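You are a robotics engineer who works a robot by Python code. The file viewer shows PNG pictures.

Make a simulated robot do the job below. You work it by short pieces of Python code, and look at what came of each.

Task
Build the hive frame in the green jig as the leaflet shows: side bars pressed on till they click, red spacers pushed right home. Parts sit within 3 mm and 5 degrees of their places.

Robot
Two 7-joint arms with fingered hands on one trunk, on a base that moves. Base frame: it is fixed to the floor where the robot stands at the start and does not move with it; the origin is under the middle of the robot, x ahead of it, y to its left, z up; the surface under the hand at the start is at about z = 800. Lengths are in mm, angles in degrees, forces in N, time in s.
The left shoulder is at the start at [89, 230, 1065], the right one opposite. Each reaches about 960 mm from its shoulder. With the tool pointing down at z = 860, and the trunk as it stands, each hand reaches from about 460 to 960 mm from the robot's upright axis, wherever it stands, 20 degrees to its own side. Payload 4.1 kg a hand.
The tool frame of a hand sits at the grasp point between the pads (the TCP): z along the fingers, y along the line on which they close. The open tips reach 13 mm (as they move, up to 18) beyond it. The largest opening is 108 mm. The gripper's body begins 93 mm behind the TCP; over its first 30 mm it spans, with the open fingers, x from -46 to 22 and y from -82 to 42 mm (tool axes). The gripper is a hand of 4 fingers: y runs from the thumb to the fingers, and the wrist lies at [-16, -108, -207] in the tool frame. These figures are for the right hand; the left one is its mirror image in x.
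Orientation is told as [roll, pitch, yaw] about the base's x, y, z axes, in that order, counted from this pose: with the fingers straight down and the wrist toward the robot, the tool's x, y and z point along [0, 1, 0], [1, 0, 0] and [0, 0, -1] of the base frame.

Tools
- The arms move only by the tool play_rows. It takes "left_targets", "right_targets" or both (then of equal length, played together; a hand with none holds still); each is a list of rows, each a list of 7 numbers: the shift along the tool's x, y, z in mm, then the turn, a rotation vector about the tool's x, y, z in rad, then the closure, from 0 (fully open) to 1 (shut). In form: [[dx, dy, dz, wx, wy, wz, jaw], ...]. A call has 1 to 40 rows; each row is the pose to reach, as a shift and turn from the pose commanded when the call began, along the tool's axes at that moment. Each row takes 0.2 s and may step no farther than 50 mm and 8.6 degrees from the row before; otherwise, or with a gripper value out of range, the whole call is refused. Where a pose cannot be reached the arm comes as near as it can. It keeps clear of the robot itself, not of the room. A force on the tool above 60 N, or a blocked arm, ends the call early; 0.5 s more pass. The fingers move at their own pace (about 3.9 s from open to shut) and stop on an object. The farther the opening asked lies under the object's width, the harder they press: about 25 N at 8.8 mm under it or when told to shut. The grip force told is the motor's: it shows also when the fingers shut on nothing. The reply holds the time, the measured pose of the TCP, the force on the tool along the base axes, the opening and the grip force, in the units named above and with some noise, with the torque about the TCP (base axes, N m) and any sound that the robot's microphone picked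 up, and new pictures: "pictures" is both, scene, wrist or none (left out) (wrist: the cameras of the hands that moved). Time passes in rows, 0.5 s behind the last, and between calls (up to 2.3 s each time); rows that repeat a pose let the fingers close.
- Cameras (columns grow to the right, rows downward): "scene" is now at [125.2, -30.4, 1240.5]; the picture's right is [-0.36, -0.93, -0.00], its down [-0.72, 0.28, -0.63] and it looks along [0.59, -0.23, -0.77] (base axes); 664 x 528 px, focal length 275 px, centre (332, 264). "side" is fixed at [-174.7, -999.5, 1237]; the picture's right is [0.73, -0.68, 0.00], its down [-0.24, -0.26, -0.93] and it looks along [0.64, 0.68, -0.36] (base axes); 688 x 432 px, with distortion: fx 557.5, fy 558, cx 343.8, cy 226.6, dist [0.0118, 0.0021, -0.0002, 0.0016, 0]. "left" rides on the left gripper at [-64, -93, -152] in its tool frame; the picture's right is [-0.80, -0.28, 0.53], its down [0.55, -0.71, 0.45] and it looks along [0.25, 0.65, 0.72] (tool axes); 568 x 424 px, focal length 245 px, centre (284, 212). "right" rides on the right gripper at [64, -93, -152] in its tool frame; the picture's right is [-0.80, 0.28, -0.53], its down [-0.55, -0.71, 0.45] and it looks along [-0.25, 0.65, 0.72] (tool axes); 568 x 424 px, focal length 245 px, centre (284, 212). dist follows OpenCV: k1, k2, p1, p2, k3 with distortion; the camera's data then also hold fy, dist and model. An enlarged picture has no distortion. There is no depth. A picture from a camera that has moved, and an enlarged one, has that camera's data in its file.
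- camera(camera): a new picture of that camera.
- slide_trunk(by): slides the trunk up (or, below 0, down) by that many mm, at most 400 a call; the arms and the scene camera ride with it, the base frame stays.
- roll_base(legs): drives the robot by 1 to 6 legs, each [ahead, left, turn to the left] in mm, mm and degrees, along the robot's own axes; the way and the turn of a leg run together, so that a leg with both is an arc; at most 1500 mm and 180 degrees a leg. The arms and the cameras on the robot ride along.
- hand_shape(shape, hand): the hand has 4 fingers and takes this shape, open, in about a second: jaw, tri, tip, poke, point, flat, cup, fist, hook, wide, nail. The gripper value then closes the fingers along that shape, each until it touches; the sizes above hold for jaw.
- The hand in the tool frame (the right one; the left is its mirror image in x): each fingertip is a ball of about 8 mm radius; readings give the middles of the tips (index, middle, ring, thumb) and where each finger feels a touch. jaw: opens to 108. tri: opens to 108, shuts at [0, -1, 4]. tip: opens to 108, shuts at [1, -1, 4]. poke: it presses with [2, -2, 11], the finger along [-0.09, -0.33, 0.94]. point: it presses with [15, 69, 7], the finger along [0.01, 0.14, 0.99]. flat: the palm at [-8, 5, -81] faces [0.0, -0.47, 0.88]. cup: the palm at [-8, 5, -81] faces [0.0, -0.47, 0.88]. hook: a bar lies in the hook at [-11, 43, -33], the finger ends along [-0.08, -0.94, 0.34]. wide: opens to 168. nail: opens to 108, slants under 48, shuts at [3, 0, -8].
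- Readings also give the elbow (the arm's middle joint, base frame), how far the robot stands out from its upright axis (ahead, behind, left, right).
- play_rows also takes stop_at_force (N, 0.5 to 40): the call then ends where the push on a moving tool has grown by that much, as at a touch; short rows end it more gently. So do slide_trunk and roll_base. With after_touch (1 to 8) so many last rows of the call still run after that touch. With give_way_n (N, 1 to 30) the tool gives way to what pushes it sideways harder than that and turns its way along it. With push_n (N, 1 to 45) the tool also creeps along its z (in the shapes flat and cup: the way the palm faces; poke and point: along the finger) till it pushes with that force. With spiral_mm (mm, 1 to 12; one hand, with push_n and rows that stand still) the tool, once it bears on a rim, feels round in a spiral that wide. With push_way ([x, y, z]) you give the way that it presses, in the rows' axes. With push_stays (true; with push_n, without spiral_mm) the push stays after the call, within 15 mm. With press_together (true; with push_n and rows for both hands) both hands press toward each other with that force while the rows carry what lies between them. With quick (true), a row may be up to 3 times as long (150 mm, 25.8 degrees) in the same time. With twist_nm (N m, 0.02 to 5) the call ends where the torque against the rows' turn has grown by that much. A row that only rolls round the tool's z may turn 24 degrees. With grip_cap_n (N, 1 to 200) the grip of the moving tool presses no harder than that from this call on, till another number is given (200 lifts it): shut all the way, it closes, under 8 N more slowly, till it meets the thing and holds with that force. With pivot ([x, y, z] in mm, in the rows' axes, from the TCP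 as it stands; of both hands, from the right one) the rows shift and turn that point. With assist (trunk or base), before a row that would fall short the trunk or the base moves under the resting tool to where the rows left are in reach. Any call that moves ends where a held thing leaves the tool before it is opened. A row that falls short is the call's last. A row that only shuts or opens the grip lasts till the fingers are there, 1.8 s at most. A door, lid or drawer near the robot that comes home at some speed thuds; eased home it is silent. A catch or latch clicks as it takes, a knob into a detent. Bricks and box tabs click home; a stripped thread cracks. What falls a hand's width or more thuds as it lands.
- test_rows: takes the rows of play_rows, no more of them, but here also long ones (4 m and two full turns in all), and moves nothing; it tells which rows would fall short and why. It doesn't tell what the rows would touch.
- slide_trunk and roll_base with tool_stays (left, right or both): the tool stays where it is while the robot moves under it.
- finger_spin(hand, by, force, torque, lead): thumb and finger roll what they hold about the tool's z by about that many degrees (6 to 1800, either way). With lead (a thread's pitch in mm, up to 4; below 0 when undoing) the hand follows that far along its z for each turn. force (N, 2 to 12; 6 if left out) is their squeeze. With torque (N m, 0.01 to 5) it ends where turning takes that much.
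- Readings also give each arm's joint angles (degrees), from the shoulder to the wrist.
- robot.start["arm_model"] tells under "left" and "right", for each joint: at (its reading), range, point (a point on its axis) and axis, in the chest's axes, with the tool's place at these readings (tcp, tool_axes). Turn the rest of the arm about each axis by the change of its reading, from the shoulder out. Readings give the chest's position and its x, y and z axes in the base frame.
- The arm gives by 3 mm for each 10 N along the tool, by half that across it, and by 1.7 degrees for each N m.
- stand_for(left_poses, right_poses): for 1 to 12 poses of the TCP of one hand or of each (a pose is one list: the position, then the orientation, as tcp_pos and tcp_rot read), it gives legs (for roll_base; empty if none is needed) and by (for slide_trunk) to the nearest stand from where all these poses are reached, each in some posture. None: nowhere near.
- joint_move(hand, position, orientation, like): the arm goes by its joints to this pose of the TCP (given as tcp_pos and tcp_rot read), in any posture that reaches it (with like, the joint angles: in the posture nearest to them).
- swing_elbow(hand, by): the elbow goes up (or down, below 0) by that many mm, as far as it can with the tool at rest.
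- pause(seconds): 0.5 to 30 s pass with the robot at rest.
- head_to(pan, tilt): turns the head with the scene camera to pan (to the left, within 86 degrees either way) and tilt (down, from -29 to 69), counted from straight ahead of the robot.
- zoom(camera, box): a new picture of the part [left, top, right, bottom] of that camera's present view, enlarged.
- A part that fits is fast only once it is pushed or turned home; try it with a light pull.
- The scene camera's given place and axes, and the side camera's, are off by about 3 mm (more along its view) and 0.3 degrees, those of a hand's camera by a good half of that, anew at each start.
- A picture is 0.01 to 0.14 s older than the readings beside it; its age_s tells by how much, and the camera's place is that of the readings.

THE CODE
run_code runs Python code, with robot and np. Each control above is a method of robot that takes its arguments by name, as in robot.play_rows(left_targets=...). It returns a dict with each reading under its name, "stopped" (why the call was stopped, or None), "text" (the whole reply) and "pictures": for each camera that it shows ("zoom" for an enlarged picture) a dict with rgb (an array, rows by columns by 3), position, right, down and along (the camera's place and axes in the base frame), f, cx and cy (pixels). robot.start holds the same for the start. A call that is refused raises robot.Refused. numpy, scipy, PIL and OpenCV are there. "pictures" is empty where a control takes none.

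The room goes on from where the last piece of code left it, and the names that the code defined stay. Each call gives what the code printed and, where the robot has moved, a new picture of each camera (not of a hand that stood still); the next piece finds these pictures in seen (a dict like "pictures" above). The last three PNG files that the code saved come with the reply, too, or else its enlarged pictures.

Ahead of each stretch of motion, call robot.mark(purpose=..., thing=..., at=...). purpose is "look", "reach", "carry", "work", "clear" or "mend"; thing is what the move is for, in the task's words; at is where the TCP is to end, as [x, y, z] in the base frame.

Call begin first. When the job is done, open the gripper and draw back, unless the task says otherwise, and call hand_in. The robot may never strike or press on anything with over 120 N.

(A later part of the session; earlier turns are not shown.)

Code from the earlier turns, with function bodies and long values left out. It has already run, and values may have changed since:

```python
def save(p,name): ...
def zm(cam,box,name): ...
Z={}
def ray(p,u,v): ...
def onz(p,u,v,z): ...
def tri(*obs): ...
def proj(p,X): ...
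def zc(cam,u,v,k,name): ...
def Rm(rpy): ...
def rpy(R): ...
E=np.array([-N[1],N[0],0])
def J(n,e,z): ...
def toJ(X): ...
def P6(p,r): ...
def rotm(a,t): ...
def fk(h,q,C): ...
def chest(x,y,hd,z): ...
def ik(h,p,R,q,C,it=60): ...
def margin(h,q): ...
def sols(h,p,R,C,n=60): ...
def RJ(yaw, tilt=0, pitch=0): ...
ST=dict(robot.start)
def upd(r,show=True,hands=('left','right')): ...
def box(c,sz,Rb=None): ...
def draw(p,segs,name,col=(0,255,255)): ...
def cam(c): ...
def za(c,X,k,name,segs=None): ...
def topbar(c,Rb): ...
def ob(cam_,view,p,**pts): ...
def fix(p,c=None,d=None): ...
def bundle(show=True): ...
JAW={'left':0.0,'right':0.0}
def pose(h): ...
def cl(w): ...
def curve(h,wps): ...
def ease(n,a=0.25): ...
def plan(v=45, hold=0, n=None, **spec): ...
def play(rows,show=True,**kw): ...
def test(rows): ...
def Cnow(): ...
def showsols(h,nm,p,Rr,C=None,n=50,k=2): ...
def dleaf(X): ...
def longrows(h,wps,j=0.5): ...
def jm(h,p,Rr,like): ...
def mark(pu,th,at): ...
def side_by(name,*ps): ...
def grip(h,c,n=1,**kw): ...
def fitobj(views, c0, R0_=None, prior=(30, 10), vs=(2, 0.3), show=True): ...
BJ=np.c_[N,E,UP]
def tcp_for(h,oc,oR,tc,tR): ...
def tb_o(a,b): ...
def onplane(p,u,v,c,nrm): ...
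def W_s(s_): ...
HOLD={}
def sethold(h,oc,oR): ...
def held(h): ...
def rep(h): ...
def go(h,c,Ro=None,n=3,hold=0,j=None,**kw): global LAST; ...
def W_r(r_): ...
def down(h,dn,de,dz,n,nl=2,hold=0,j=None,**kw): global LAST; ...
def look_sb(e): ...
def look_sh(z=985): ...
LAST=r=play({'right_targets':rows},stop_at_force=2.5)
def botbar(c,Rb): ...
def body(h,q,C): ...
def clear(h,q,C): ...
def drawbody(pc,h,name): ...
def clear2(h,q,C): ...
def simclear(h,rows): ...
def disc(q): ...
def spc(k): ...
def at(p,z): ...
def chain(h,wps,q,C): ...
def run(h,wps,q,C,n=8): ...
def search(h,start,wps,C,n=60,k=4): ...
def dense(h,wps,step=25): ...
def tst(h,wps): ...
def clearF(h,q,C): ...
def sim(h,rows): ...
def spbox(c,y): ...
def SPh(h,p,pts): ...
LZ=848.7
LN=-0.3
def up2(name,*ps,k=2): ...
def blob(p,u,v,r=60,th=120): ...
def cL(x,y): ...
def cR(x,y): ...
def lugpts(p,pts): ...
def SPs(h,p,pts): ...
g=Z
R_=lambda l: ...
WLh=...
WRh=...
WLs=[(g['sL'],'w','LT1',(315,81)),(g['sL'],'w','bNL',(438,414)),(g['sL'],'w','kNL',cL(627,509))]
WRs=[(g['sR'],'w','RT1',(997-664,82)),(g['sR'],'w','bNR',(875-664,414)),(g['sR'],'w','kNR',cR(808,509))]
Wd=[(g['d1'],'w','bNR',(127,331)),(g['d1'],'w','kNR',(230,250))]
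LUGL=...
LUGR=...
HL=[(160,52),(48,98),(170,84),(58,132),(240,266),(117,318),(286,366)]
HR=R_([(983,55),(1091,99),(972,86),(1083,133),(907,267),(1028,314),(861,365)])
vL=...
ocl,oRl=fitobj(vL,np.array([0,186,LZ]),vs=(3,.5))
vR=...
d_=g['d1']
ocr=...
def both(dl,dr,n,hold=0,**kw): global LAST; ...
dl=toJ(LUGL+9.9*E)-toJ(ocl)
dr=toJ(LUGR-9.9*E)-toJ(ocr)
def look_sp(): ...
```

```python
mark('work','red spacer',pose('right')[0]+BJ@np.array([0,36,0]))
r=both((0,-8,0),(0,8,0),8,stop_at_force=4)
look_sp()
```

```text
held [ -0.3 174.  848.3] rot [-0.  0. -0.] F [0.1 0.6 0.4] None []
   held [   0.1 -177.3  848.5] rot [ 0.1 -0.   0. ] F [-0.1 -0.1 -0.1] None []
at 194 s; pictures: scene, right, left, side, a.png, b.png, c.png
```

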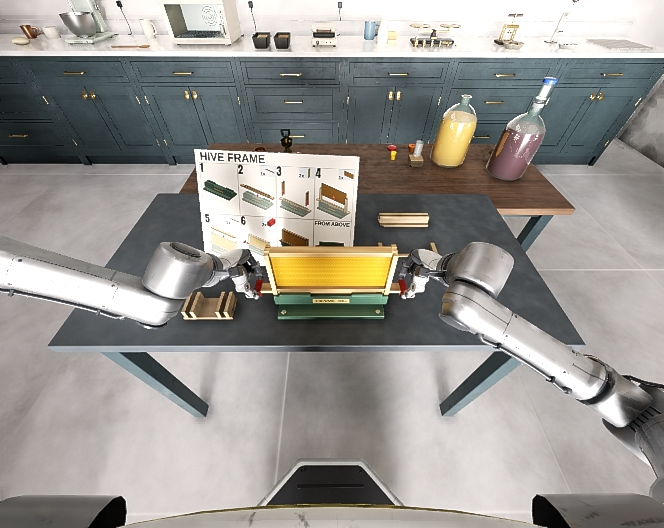

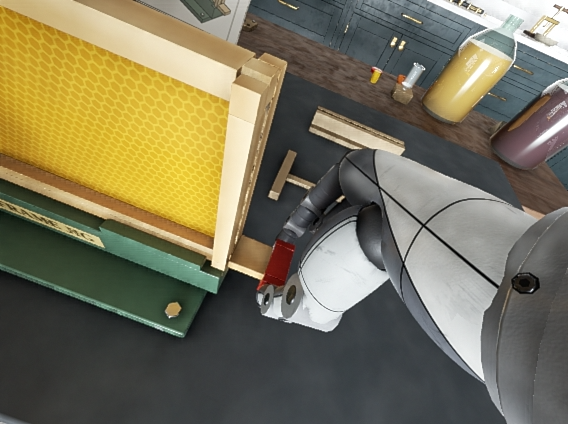

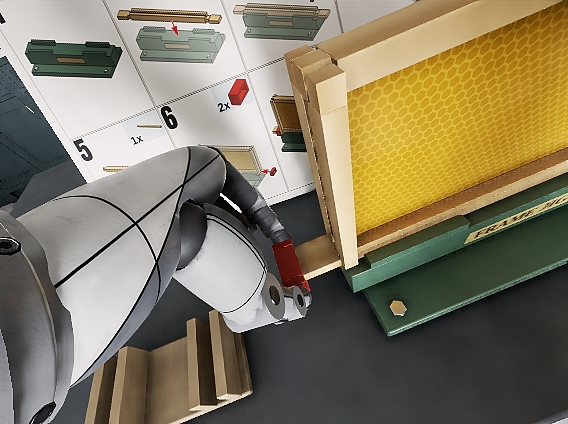

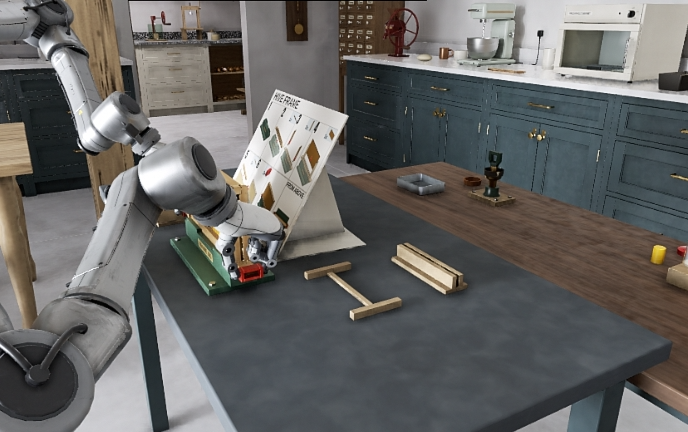

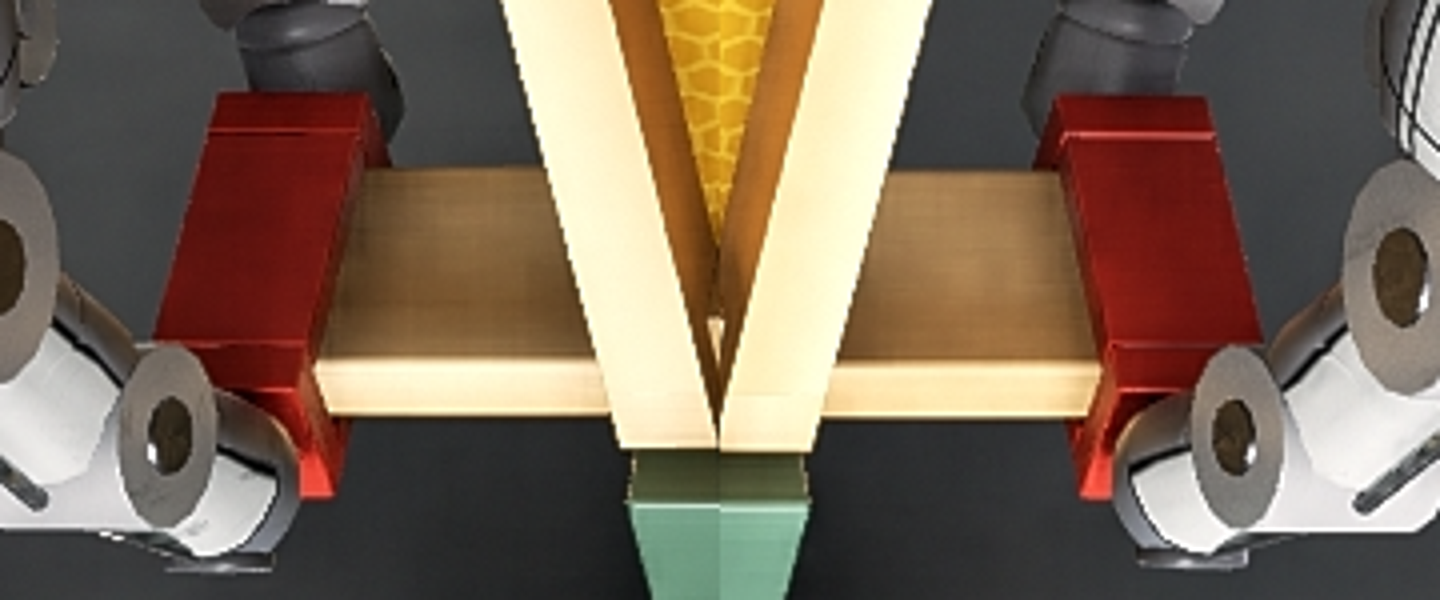

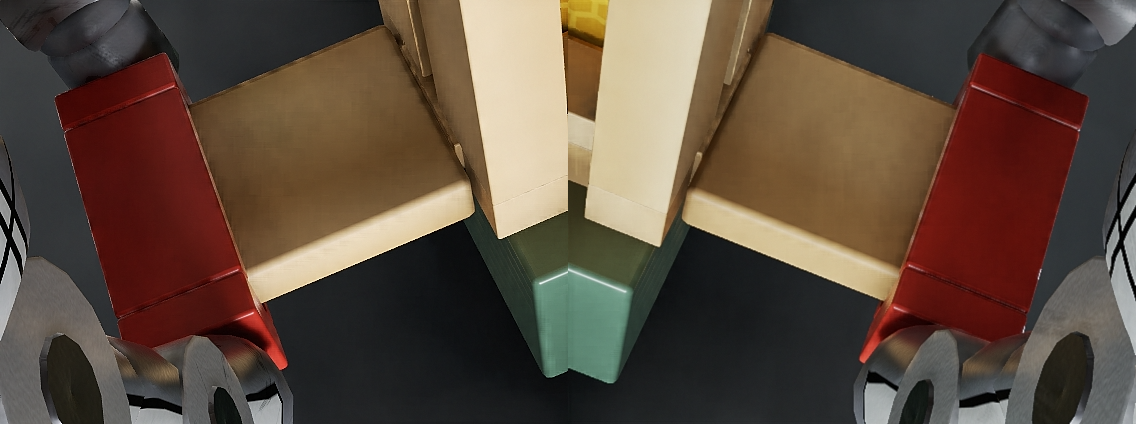

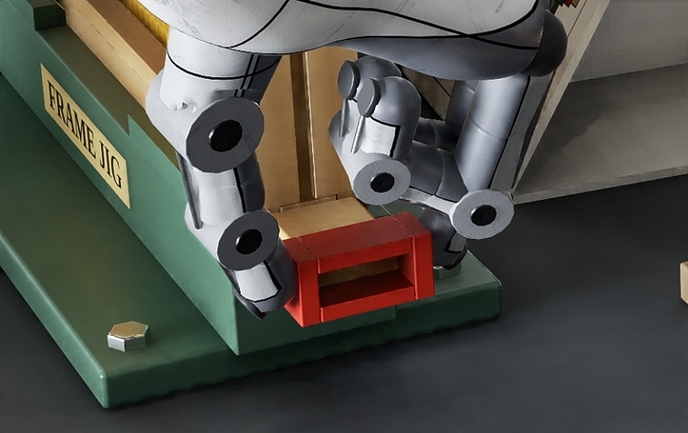

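```python
r=both((0,-30.5,0),(0,28.8,0),16,stop_at_force=6)
print(r['text'][:1500])
look_sp()
```

```text
held [ -2.  145.1 850.2] rot [ 0.1  0.1 -0.1] F [ 0.2  4.  -0.4] None []
   held [  -0.3 -150.2  849. ] rot [-0.  -0.  -0.1] F [-0.3 -4.6 -0.9] None []
t: 198.0
left_tcp_pos: [347.2, 11.5, 855.6]
left_tcp_rot: [-18.2, -0.1, -13.8]
left_force: [1.1, 3.9, -0.4]
left_moment: [0.03, -0.03, -0.02]
left_grip_width: 32.6
left_grip_force: 9.8
left_shape: tip
left_fingertips: [[0.5, 20.9, 3.8], [9.7, -2.8, -64.1], [27.5, -5.0, -71.1], [1.9, -27.6, 2.9]]
left_touch: [[-0.4, 16.3, 4.0], -, -, [2.0, -21.4, 3.0]]
left_joint angles: [81.1, 65.6, -118.3, 130.1, 6.7, -47.0, 132.2]
left_elbow: [249.9, 403.2, 1225.9]
right_tcp_pos: [277.5, -276.2, 856.2]
right_tcp_rot: [17.3, -0.3, -14.7]
right_force: [-1.4, -4.4, -0.9]
right_moment: [-0.01, -0.02, 0.0]
right_grip_width: 34.9
right_grip_force: 9.6
right_shape: tip
right_fingertips: [[1.3, 22.8, 4.4], [-10.5, -1.8, -64.0], [-27.1, -4.0, -70.7], [-2.0, -26.2, 2.3]]
right_touch: [[0.7, 17.9, 3.5], -, -, [-2.8, -19.5, 3.3]]
right_joint angles: [21.9, 42.1, -39.7, 132.5, 22.0, -81.5, 70.2]
right_elbow: [-99.8, -516.7, 921.7]
left joints allow a turn about the tool's z of: [360.0, -80.0]
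right joints allow a turn about the tool's z of: [40.0, -250.0]
trunk travel left (down, up): [-690.0, 250.0]
robot x, y, heading: [-217.2, -4.5, -13.5]
stands out: [594.0, 289.0, 588.0, 552.0]
chest position: [-212.6, -5.1, 1183.3]
chest axes: [[0.9725, -0.2328, -0.0035], [0.2328, 0.9725, -0.0002], [0.0035, -0.0006, 1.0]]
head pan, tilt: [-0.1, 48.1]
at 198 s; pictures: scene, right, left, side, a.png, b.png, c.png
```

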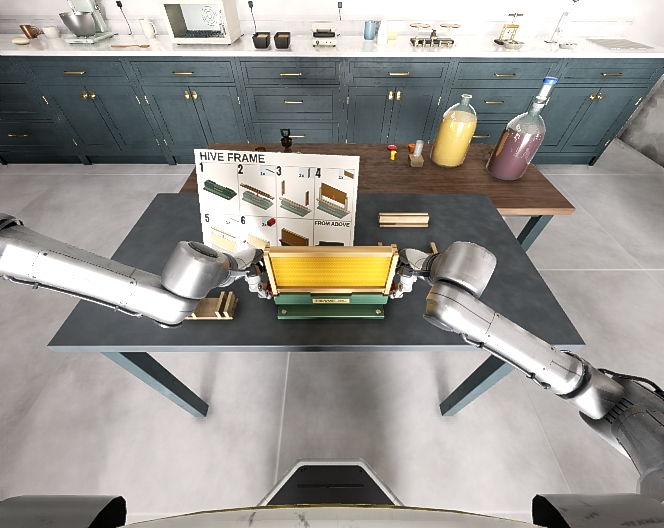

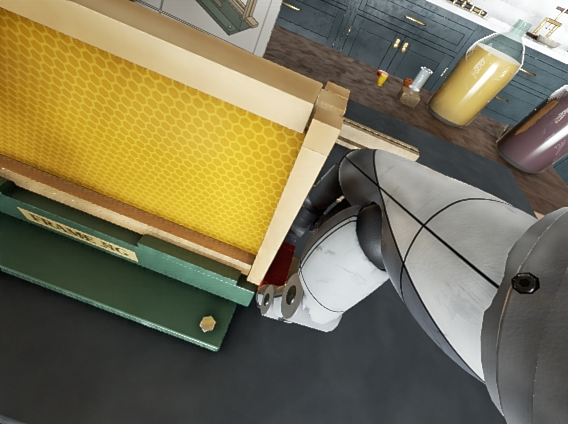

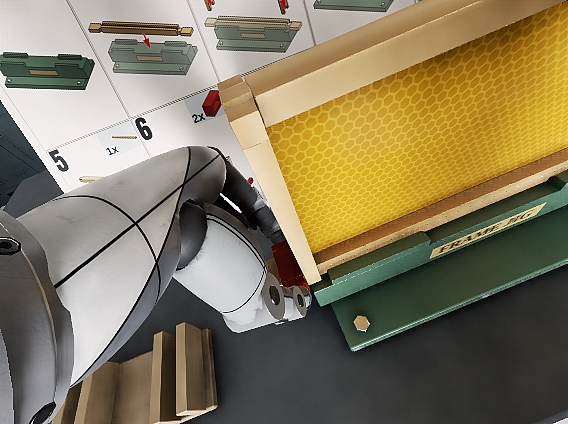

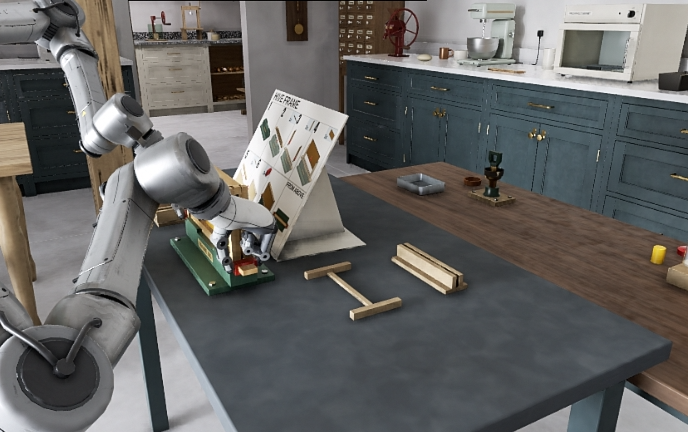

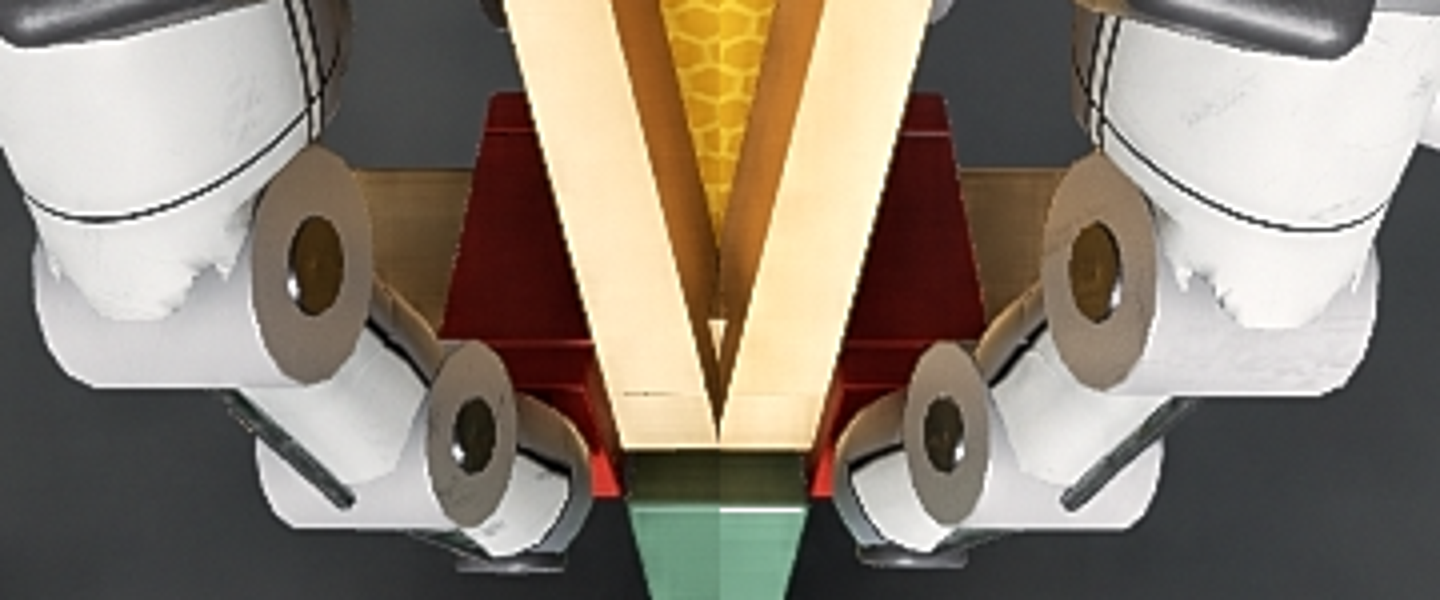

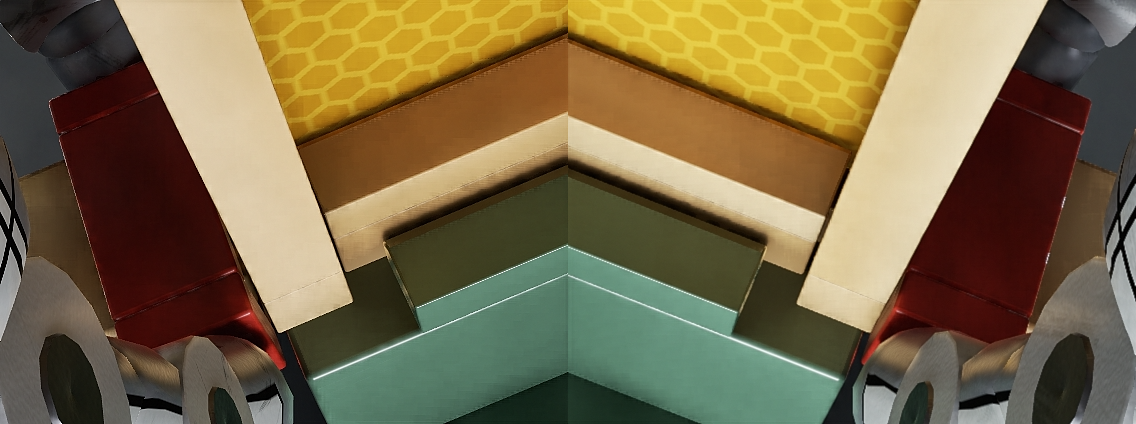

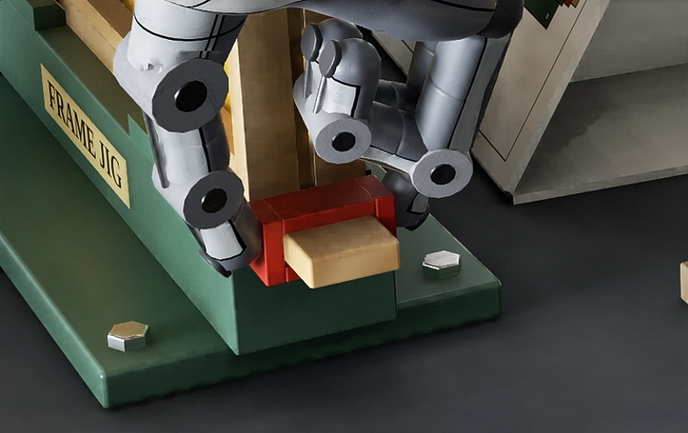

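```python
r=both((0,-3,0),(0,3,0),4,hold=2,stop_at_force=10)
print(r['text'][:800])
look_sp()
```

```text
held [ -0.6 144.3 849.7] rot [0.2 0.1 0. ] F [-1.2  9.3  0.4] None []
   held [   0.9 -149.4  848.5] rot [-0.1  0.  -0.2] F [-0.2 -9.3  0.3] None []
t: 199.7
left_tcp_pos: [348.3, 10.4, 855.1]
left_tcp_rot: [-18.1, -0.1, -13.7]
left_force: [1.0, 9.3, 0.4]
left_mean force: [1.82, 9.51, 0.22]
left_moment: [0.05, 0.02, -0.01]
left_grip_width: 32.6
left_grip_force: 9.7
left_shape: tip
left_fingertips: [[0.5, 20.9, 3.8], [9.7, -2.8, -64.1], [27.5, -5.0, -71.1], [1.9, -27.6, 2.9]]
left_touch: [[0.4, 16.3, 4.4], -, -, [2.1, -21.8, 3.3]]
left_joint angles: [81.2, 65.3, -118.2, 130.0, 7.0, -47.3, 132.1]
left_elbow: [251.8, 400.4, 1222.1]
right_tcp_pos: [278.9, -275.7, 855.7]
right_tcp_rot: [17.2, -0.3, -14.8]
right_force: [-2.4, -9.0, 0.3]
right_mean force: [-2.23, -8.62, -1.01]
right_moment: [0.0, 0.06, 0.0]
right_grip_width: 35.0
right_grip_force: 10.4
right_shape: tip
right_fingertips: [[-0.5, 22.9, 4.2], [-10.5, -1.8, -64.0], [-27.1, -4.0,
at 200 s; pictures: scene, side, a.png, b.png, c.png
```

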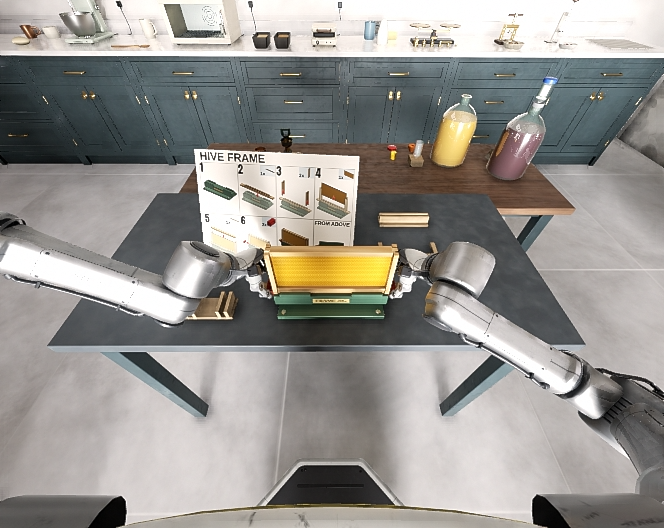

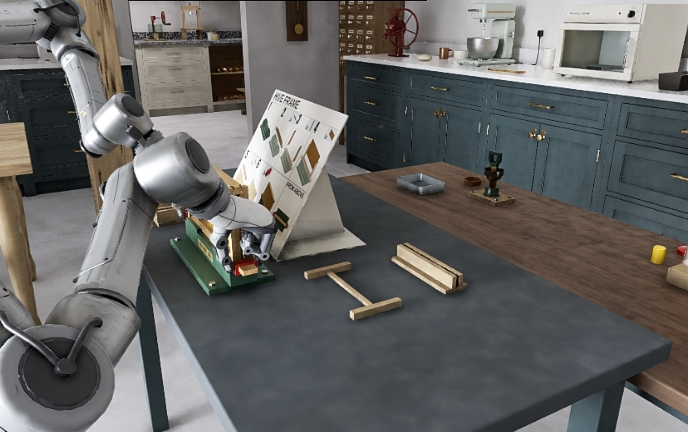

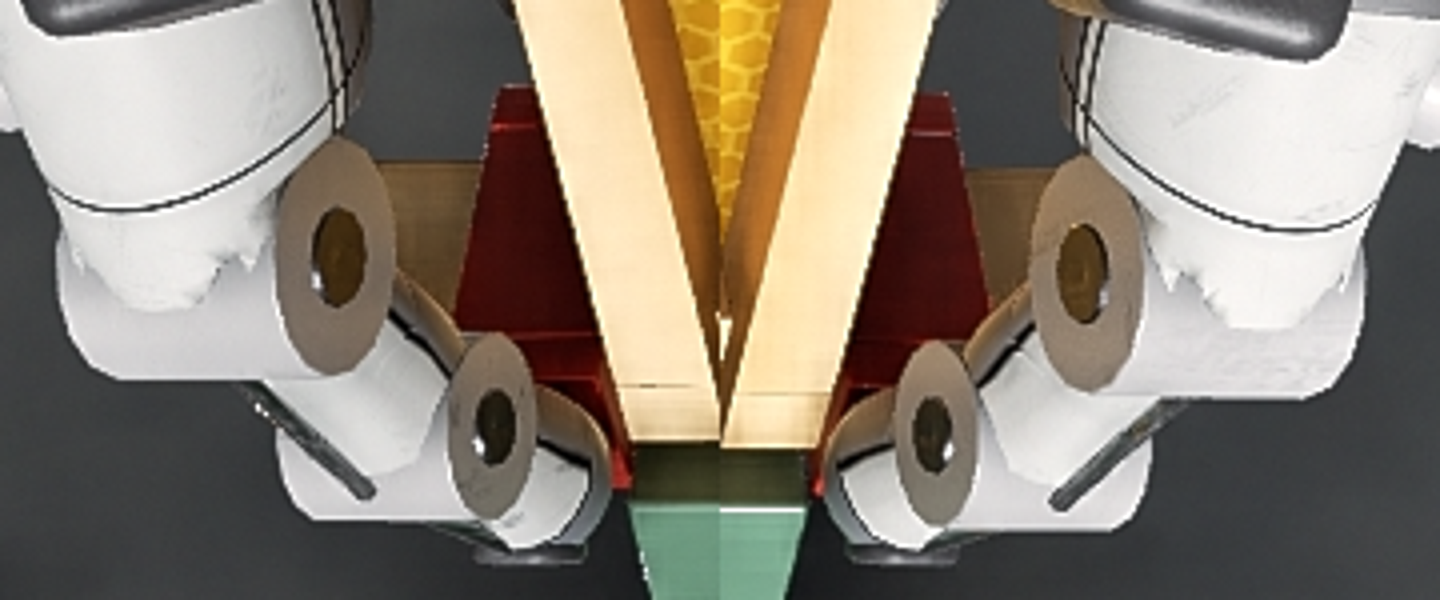

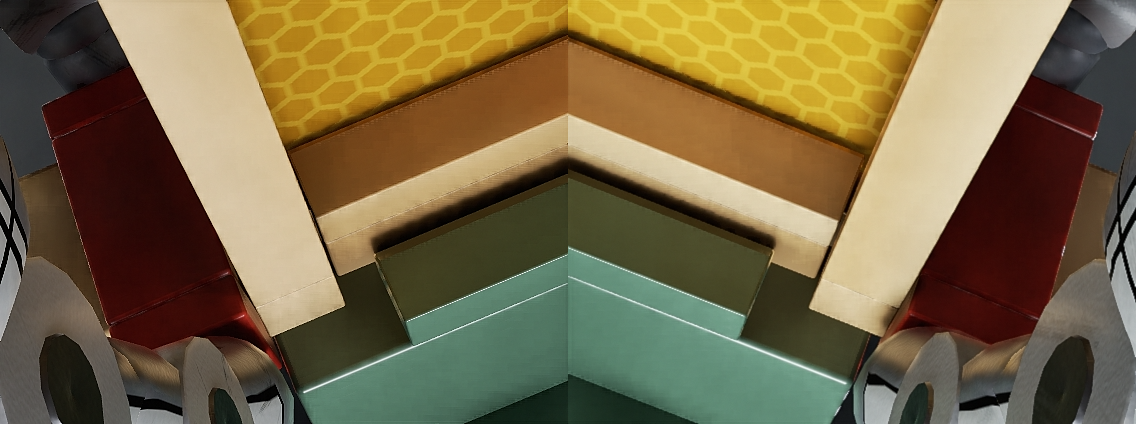

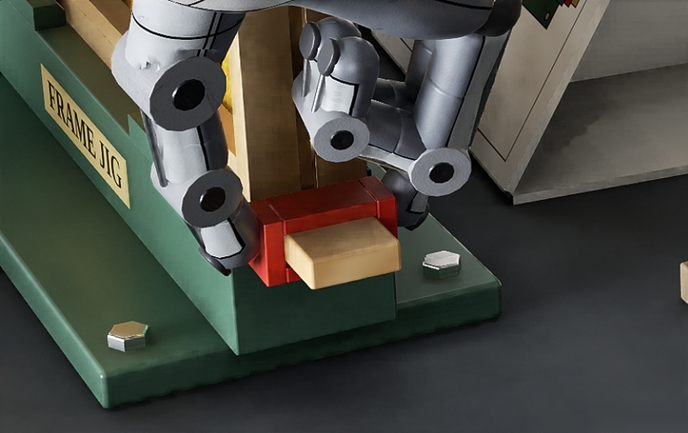

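```python
print(r['text'][800:])
def sc(side,x,y,z):
    if side=='L': u,v=220+(x+0.5)/4-0.5,200+(y+0.5)/4-0.5; P=Z['sL']
    else: u,v=250+(x-720+0.5)/4-0.5,200+(y+0.5)/4-0.5; P=Z['sR']
    return toJ(onz(P,u,v,z))
for nm,a in dict(Lsp_far_outer=('L',500,87,858.5),Lsp_near_inner=('L',598,378,858.5),Lsp_near_inner_bot=('L',630,489,839.5),Lbar=('L',633,441,844),Rsp_far_outer=('R',949,93,858.5),Rsp_near_inner_bot=('R',815,496,839.5),Rbar=('R',819,448,844)).items():
    try: print(nm,sc(*a))
    except Exception as e: print(nm,e)
```

```text
-70.7], [-2.5, -25.8, 1.6]]
right_touch: [[-0.8, 17.7, 3.7], -, -, [-2.1, -20.2, 2.1]]
right_joint angles: [22.1, 41.9, -39.9, 132.5, 21.7, -81.8, 70.3]
right_elbow: [-98.2, -516.5, 920.8]
left joints allow a turn about the tool's z of: [360.0, -80.0]
right joints allow a turn about the tool's z of: [40.0, -250.0]
trunk travel left (down, up): [-690.0, 250.0]
robot x, y, heading: [-217.2, -4.5, -13.5]
stands out: [594.0, 289.0, 586.0, 550.0]
chest position: [-212.6, -5.0, 1183.4]
chest axes: [[0.9725, -0.2328, -0.0035], [0.2328, 0.9725, -0.0002], [0.0034, -0.0006, 1.0]]
head pan, tilt: [-0.1, 48.1]
Lsp_far_outer [ 15.4 155.6 858.5]
Lsp_near_inner [-21.5 140.3 858.5]
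Lsp_near_inner_bot [-21.5 140.1 839.5]
Lbar [-18.8 139.5 844. ]
Rsp_far_outer [  14.8 -155.5  858.5]
Rsp_near_inner_bot [ -22.3 -139.5  839.5]
Rbar [ -19.5 -139.6  844. ]
at 200 s; pictures: none, as the robot has not moved
```

```python
r=both((0,7,0),(0,-7,0),4,hold=2)
print(r['text'][:300])
look_sp()
```

```text
held [ -1.6 147.7 848.8] rot [-0.  -0.  -0.2] F [ 0.7 -1.7 -0.5] None []
   held [   0.3 -154.1  848.3] rot [-0.  -0.1 -0.1] F [0.1 0.6 0.8] None []
t: 201.4
left_tcp_pos: [348.1, 13.9, 854.2]
left_tcp_rot: [-18.3, -0.2, -13.9]
left_force: [0.3, -1.8, -0.5]
left_mean force: [0.22, 0.02, 0.32]
left_moment: [0.03, -0.01, 0.01]
left_grip_width: 32.6
left_grip_force: 9.5
left_shape: tip
left_fingertips: [[-1.0, 20.6, 3.8], [9.7, -2.8, -64.1], [27.5,
at 201 s; pictures: scene, right, left, side, a.png, b.png, c.png
```

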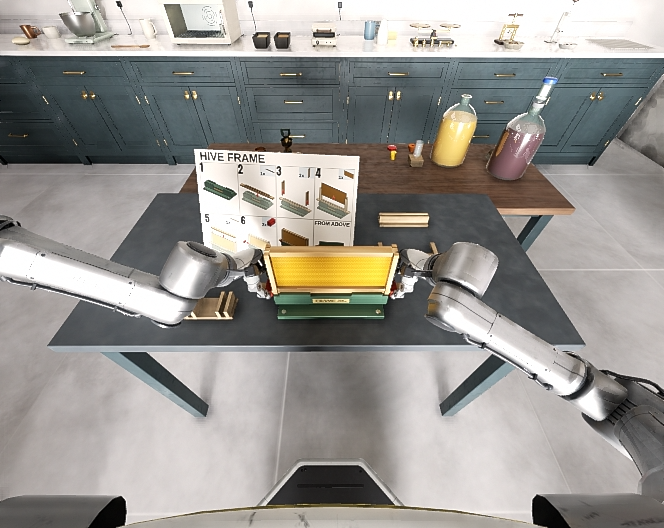

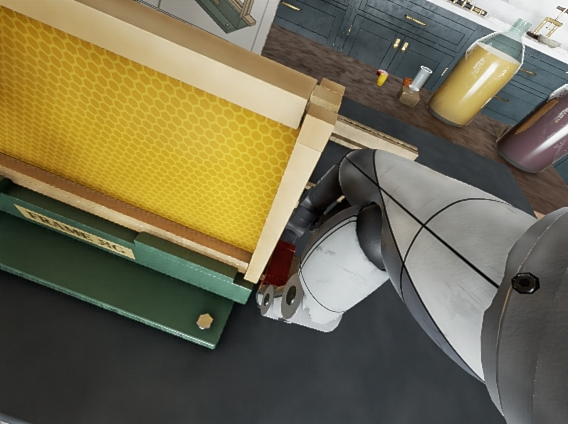

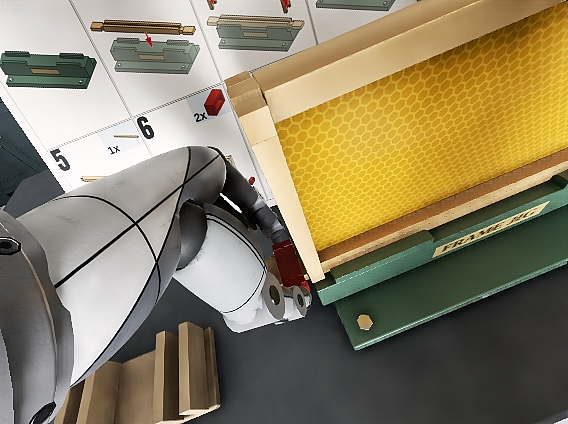

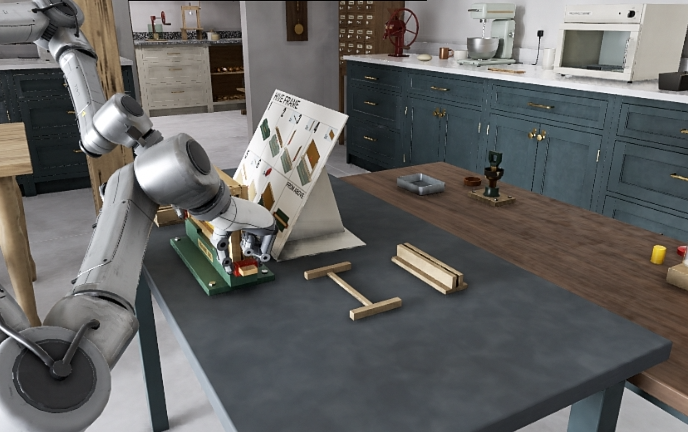

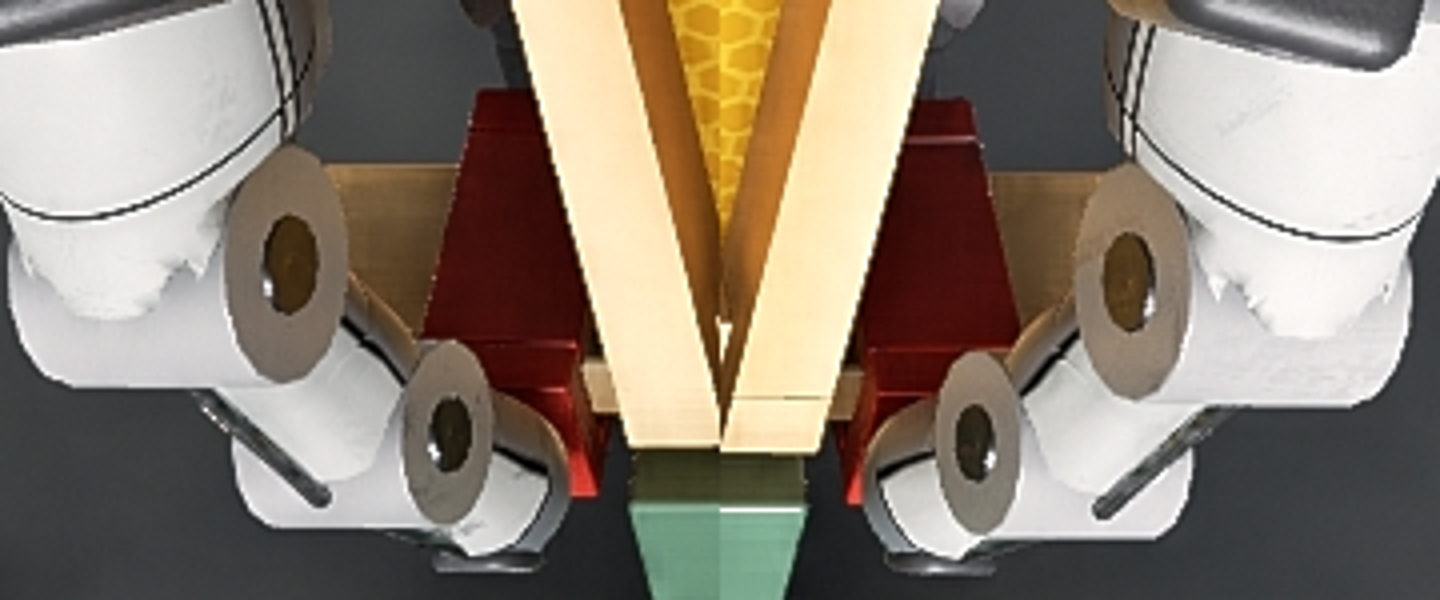

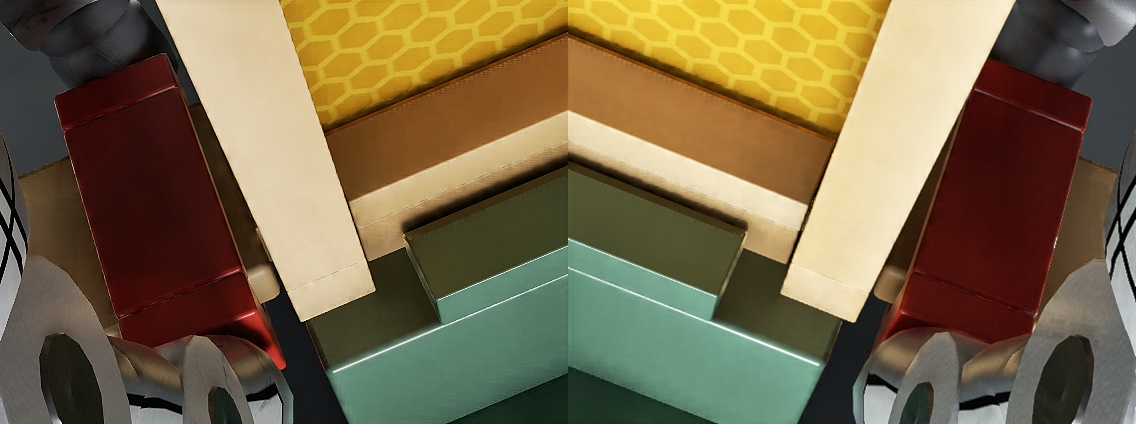

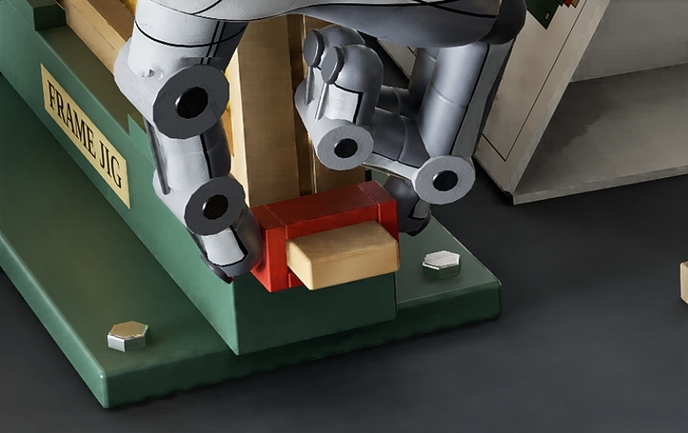

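```python
mark('work','red spacer',pose('right')[0]+BJ@np.array([0,5,0]))
r=both((0,-9.8,0),(0,11.2,0),8,hold=2,stop_at_force=16)
print(r['text'][:900]); print([k for k in r.keys()])
look_sp()
```

```text
held [ -0.1 140.4 849.9] rot [ 0.1 -0.2  0.1] F [0.3 7.5 1.7] None []
   held [   0.7 -145.1  848.9] rot [-0.1  0.  -0.1] F [-0.1 -5.9 -2. ] None []
t: 203.9
left_tcp_pos: [347.9, 6.5, 855.3]
left_tcp_rot: [-18.2, -0.4, -13.6]
left_force: [2.0, 7.2, 1.7]
left_mean force: [1.8, 7.69, 1.2]
left_moment: [0.02, -0.04, 0.05]
left_grip_width: 32.4
left_grip_force: 10.2
left_shape: tip
left_fingertips: [[0.0, 20.6, 4.1], [9.7, -2.8, -64.1], [27.5, -5.0, -71.1], [1.9, -27.6, 2.9]]
left_touch: [[0.2, 17.9, 6.2], -, -, [1.5, -22.2, 3.5]]
left_joint angles: [80.8, 65.0, -117.6, 130.2, 7.2, -48.0, 132.0]
left_elbow: [253.7, 400.7, 1224.4]
right_tcp_pos: [279.7, -271.5, 856.1]
right_tcp_rot: [17.2, -0.3, -14.7]
right_force: [-1.5, -5.7, -2.0]
right_mean force: [-1.99, -6.19, -0.44]
right_moment: [0.01, 0.0, 0.0]
right_grip_width: 35.3
right_grip_force: 10.4
right_shape: tip
right_fingertips: [[0.1, 23.4, 3.8], [-10.5, -1.8, -64.0], [-27.1, -4.0, -70.7], [-2.5, -25.8, 1.6]]
right_touch: [[0.2, 18.0, 4.0], -, -, [-1.9, -20.3, 3.5]]
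right_joint angl
['stopped', 'text', 't', 'left_tcp_pos', 'left_tcp_rot', 'left_force', 'left_mean force', 'left_moment', 'left_grip_width', 'left_grip_force', 'left_shape', 'left_fingertips', 'left_touch', 'left_joint angles', 'left_elbow', 'right_tcp_pos', 'right_tcp_rot', 'right_force', 'right_mean force', 'right_moment', 'right_grip_width', 'right_grip_force', 'right_shape', 'right_fingertips', 'right_touch', 'right_joint angles', 'right_elbow', "left joints allow a turn about the tool's z of", "right joints allow a turn about the tool's z of", 'trunk travel left (down, up)', 'robot x, y, heading', 'stands out', 'chest position', 'chest axes', 'head pan, tilt', 'pictures']
at 204 s; pictures: scene, right, left, side, a.png, b.png, c.png
```

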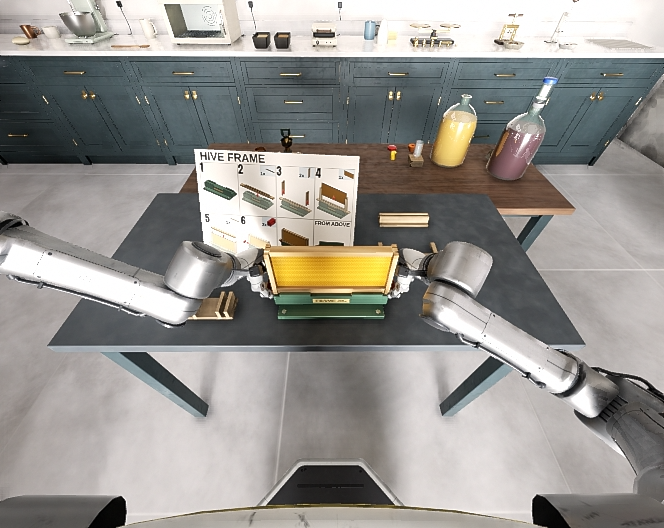

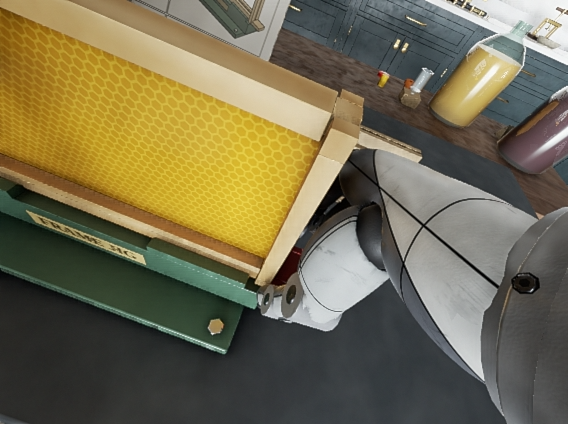

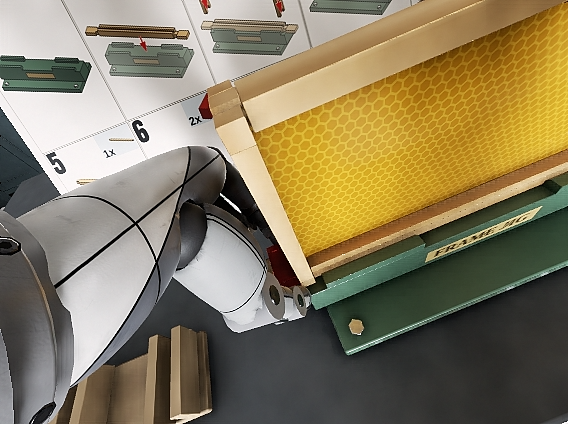

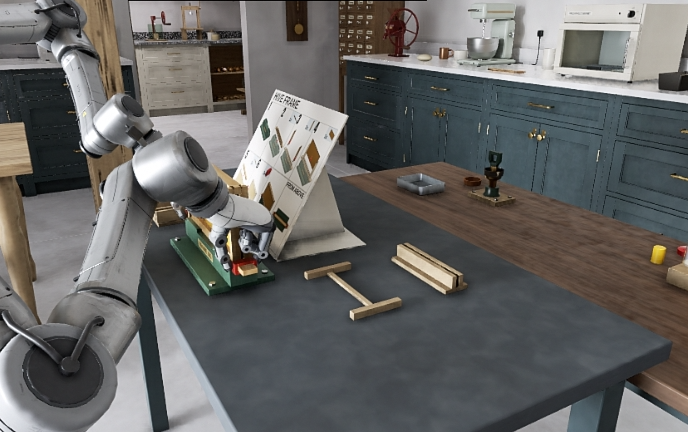

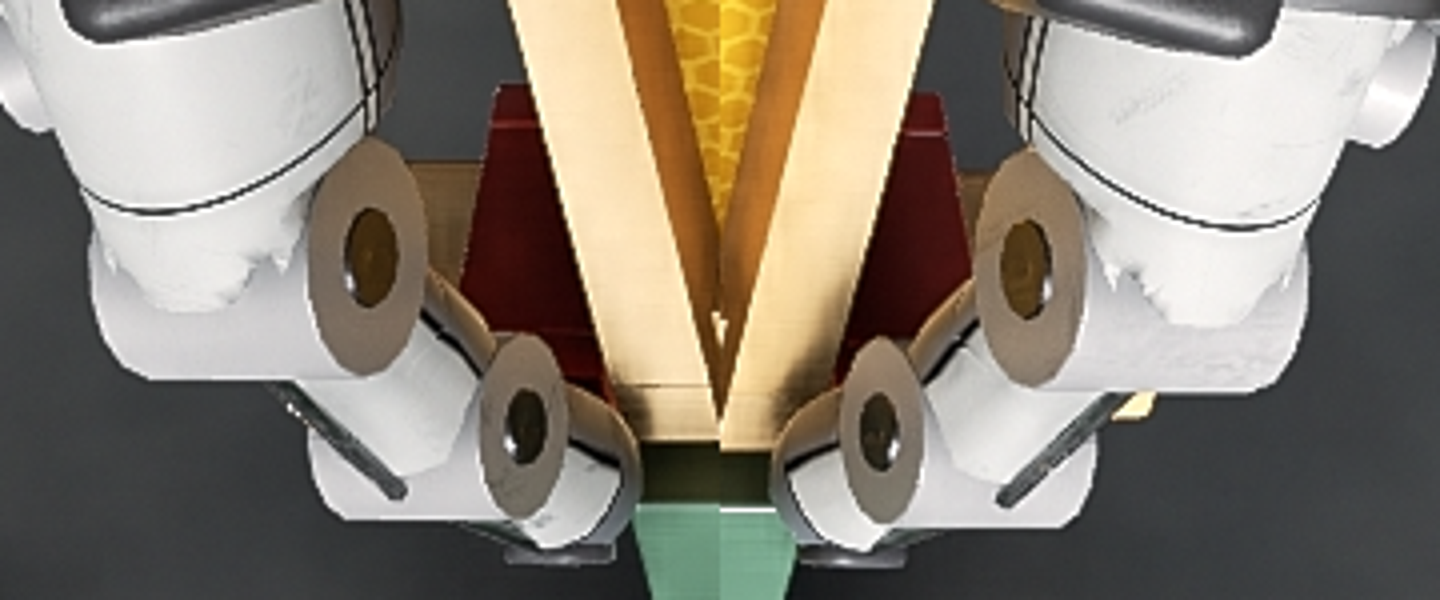

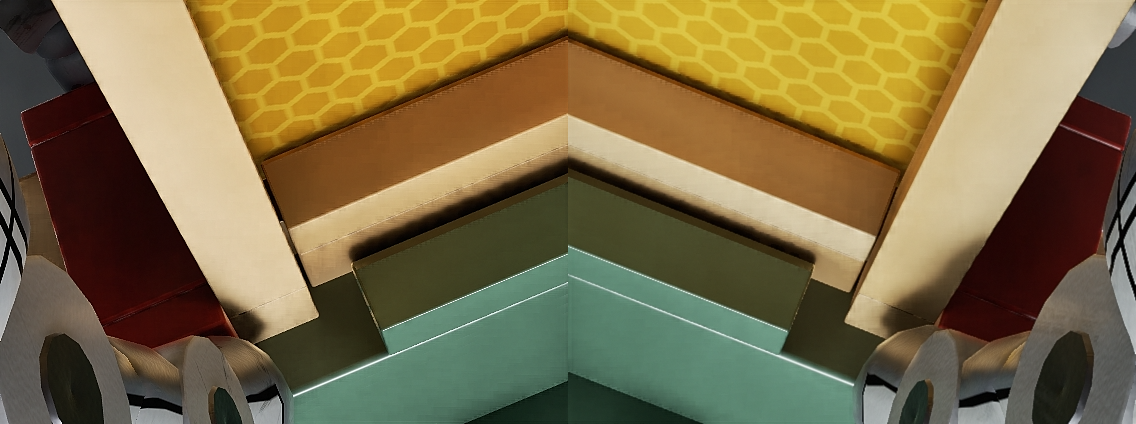

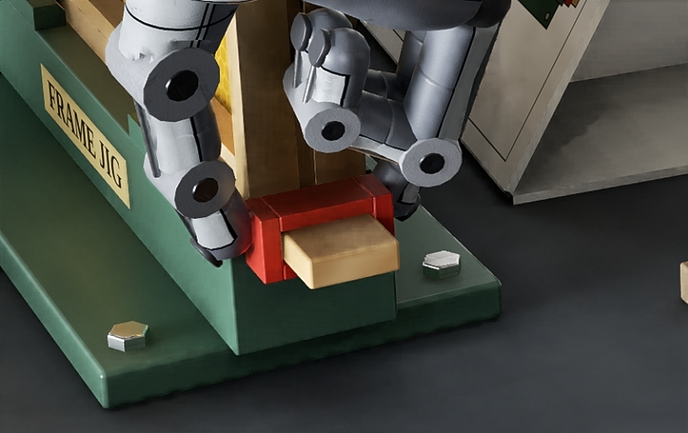

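```python
mark('clear','red spacer',pose('right')[0]+BJ@np.array([0,-2,0]))
rows={}
c=cl(58)
for h,s in (('left',1),('right',-1)):
    Rr=pose(h)[1]; v=(BJ@np.array([0,s*2.3,0]))@Rr
    rr=[list(v*0.5)+[0,0,0,1.0],list(v)+[0,0,0,1.0],list(v)+[0,0,0,c],list(v)+[0,0,0,c]]
    rows[h+'_targets']=rr
LAST=play(rows,show=False); rep('left'); rep('right'); print(JAW, ST['left_grip_width'],ST['right_grip_width'],ST['left_touch'],ST['right_touch'])
look_sp()
```

```text
   held [ -1.2 141.2 849.5] rot [-0.1  0.1 -0.1] F [-0.9 -0.  -0.1] None []
   held [   1.  -143.7  847.6] rot [ 0.   0.1 -0.2] F [ 0.2 -0.1  0.1] None []
{'left': 0.4629629629629629, 'right': 0.4629629629629629} 61.3 59.8 [[0.2, 17.9, 6.2], None, None, [1.5, -22.2, 3.5]] [[0.2, 18.0, 4.0], None, None, [-1.9, -20.3, 3.5]]
at 206 s; pictures: scene, right, left, side, a.png, b.png, c.png
```

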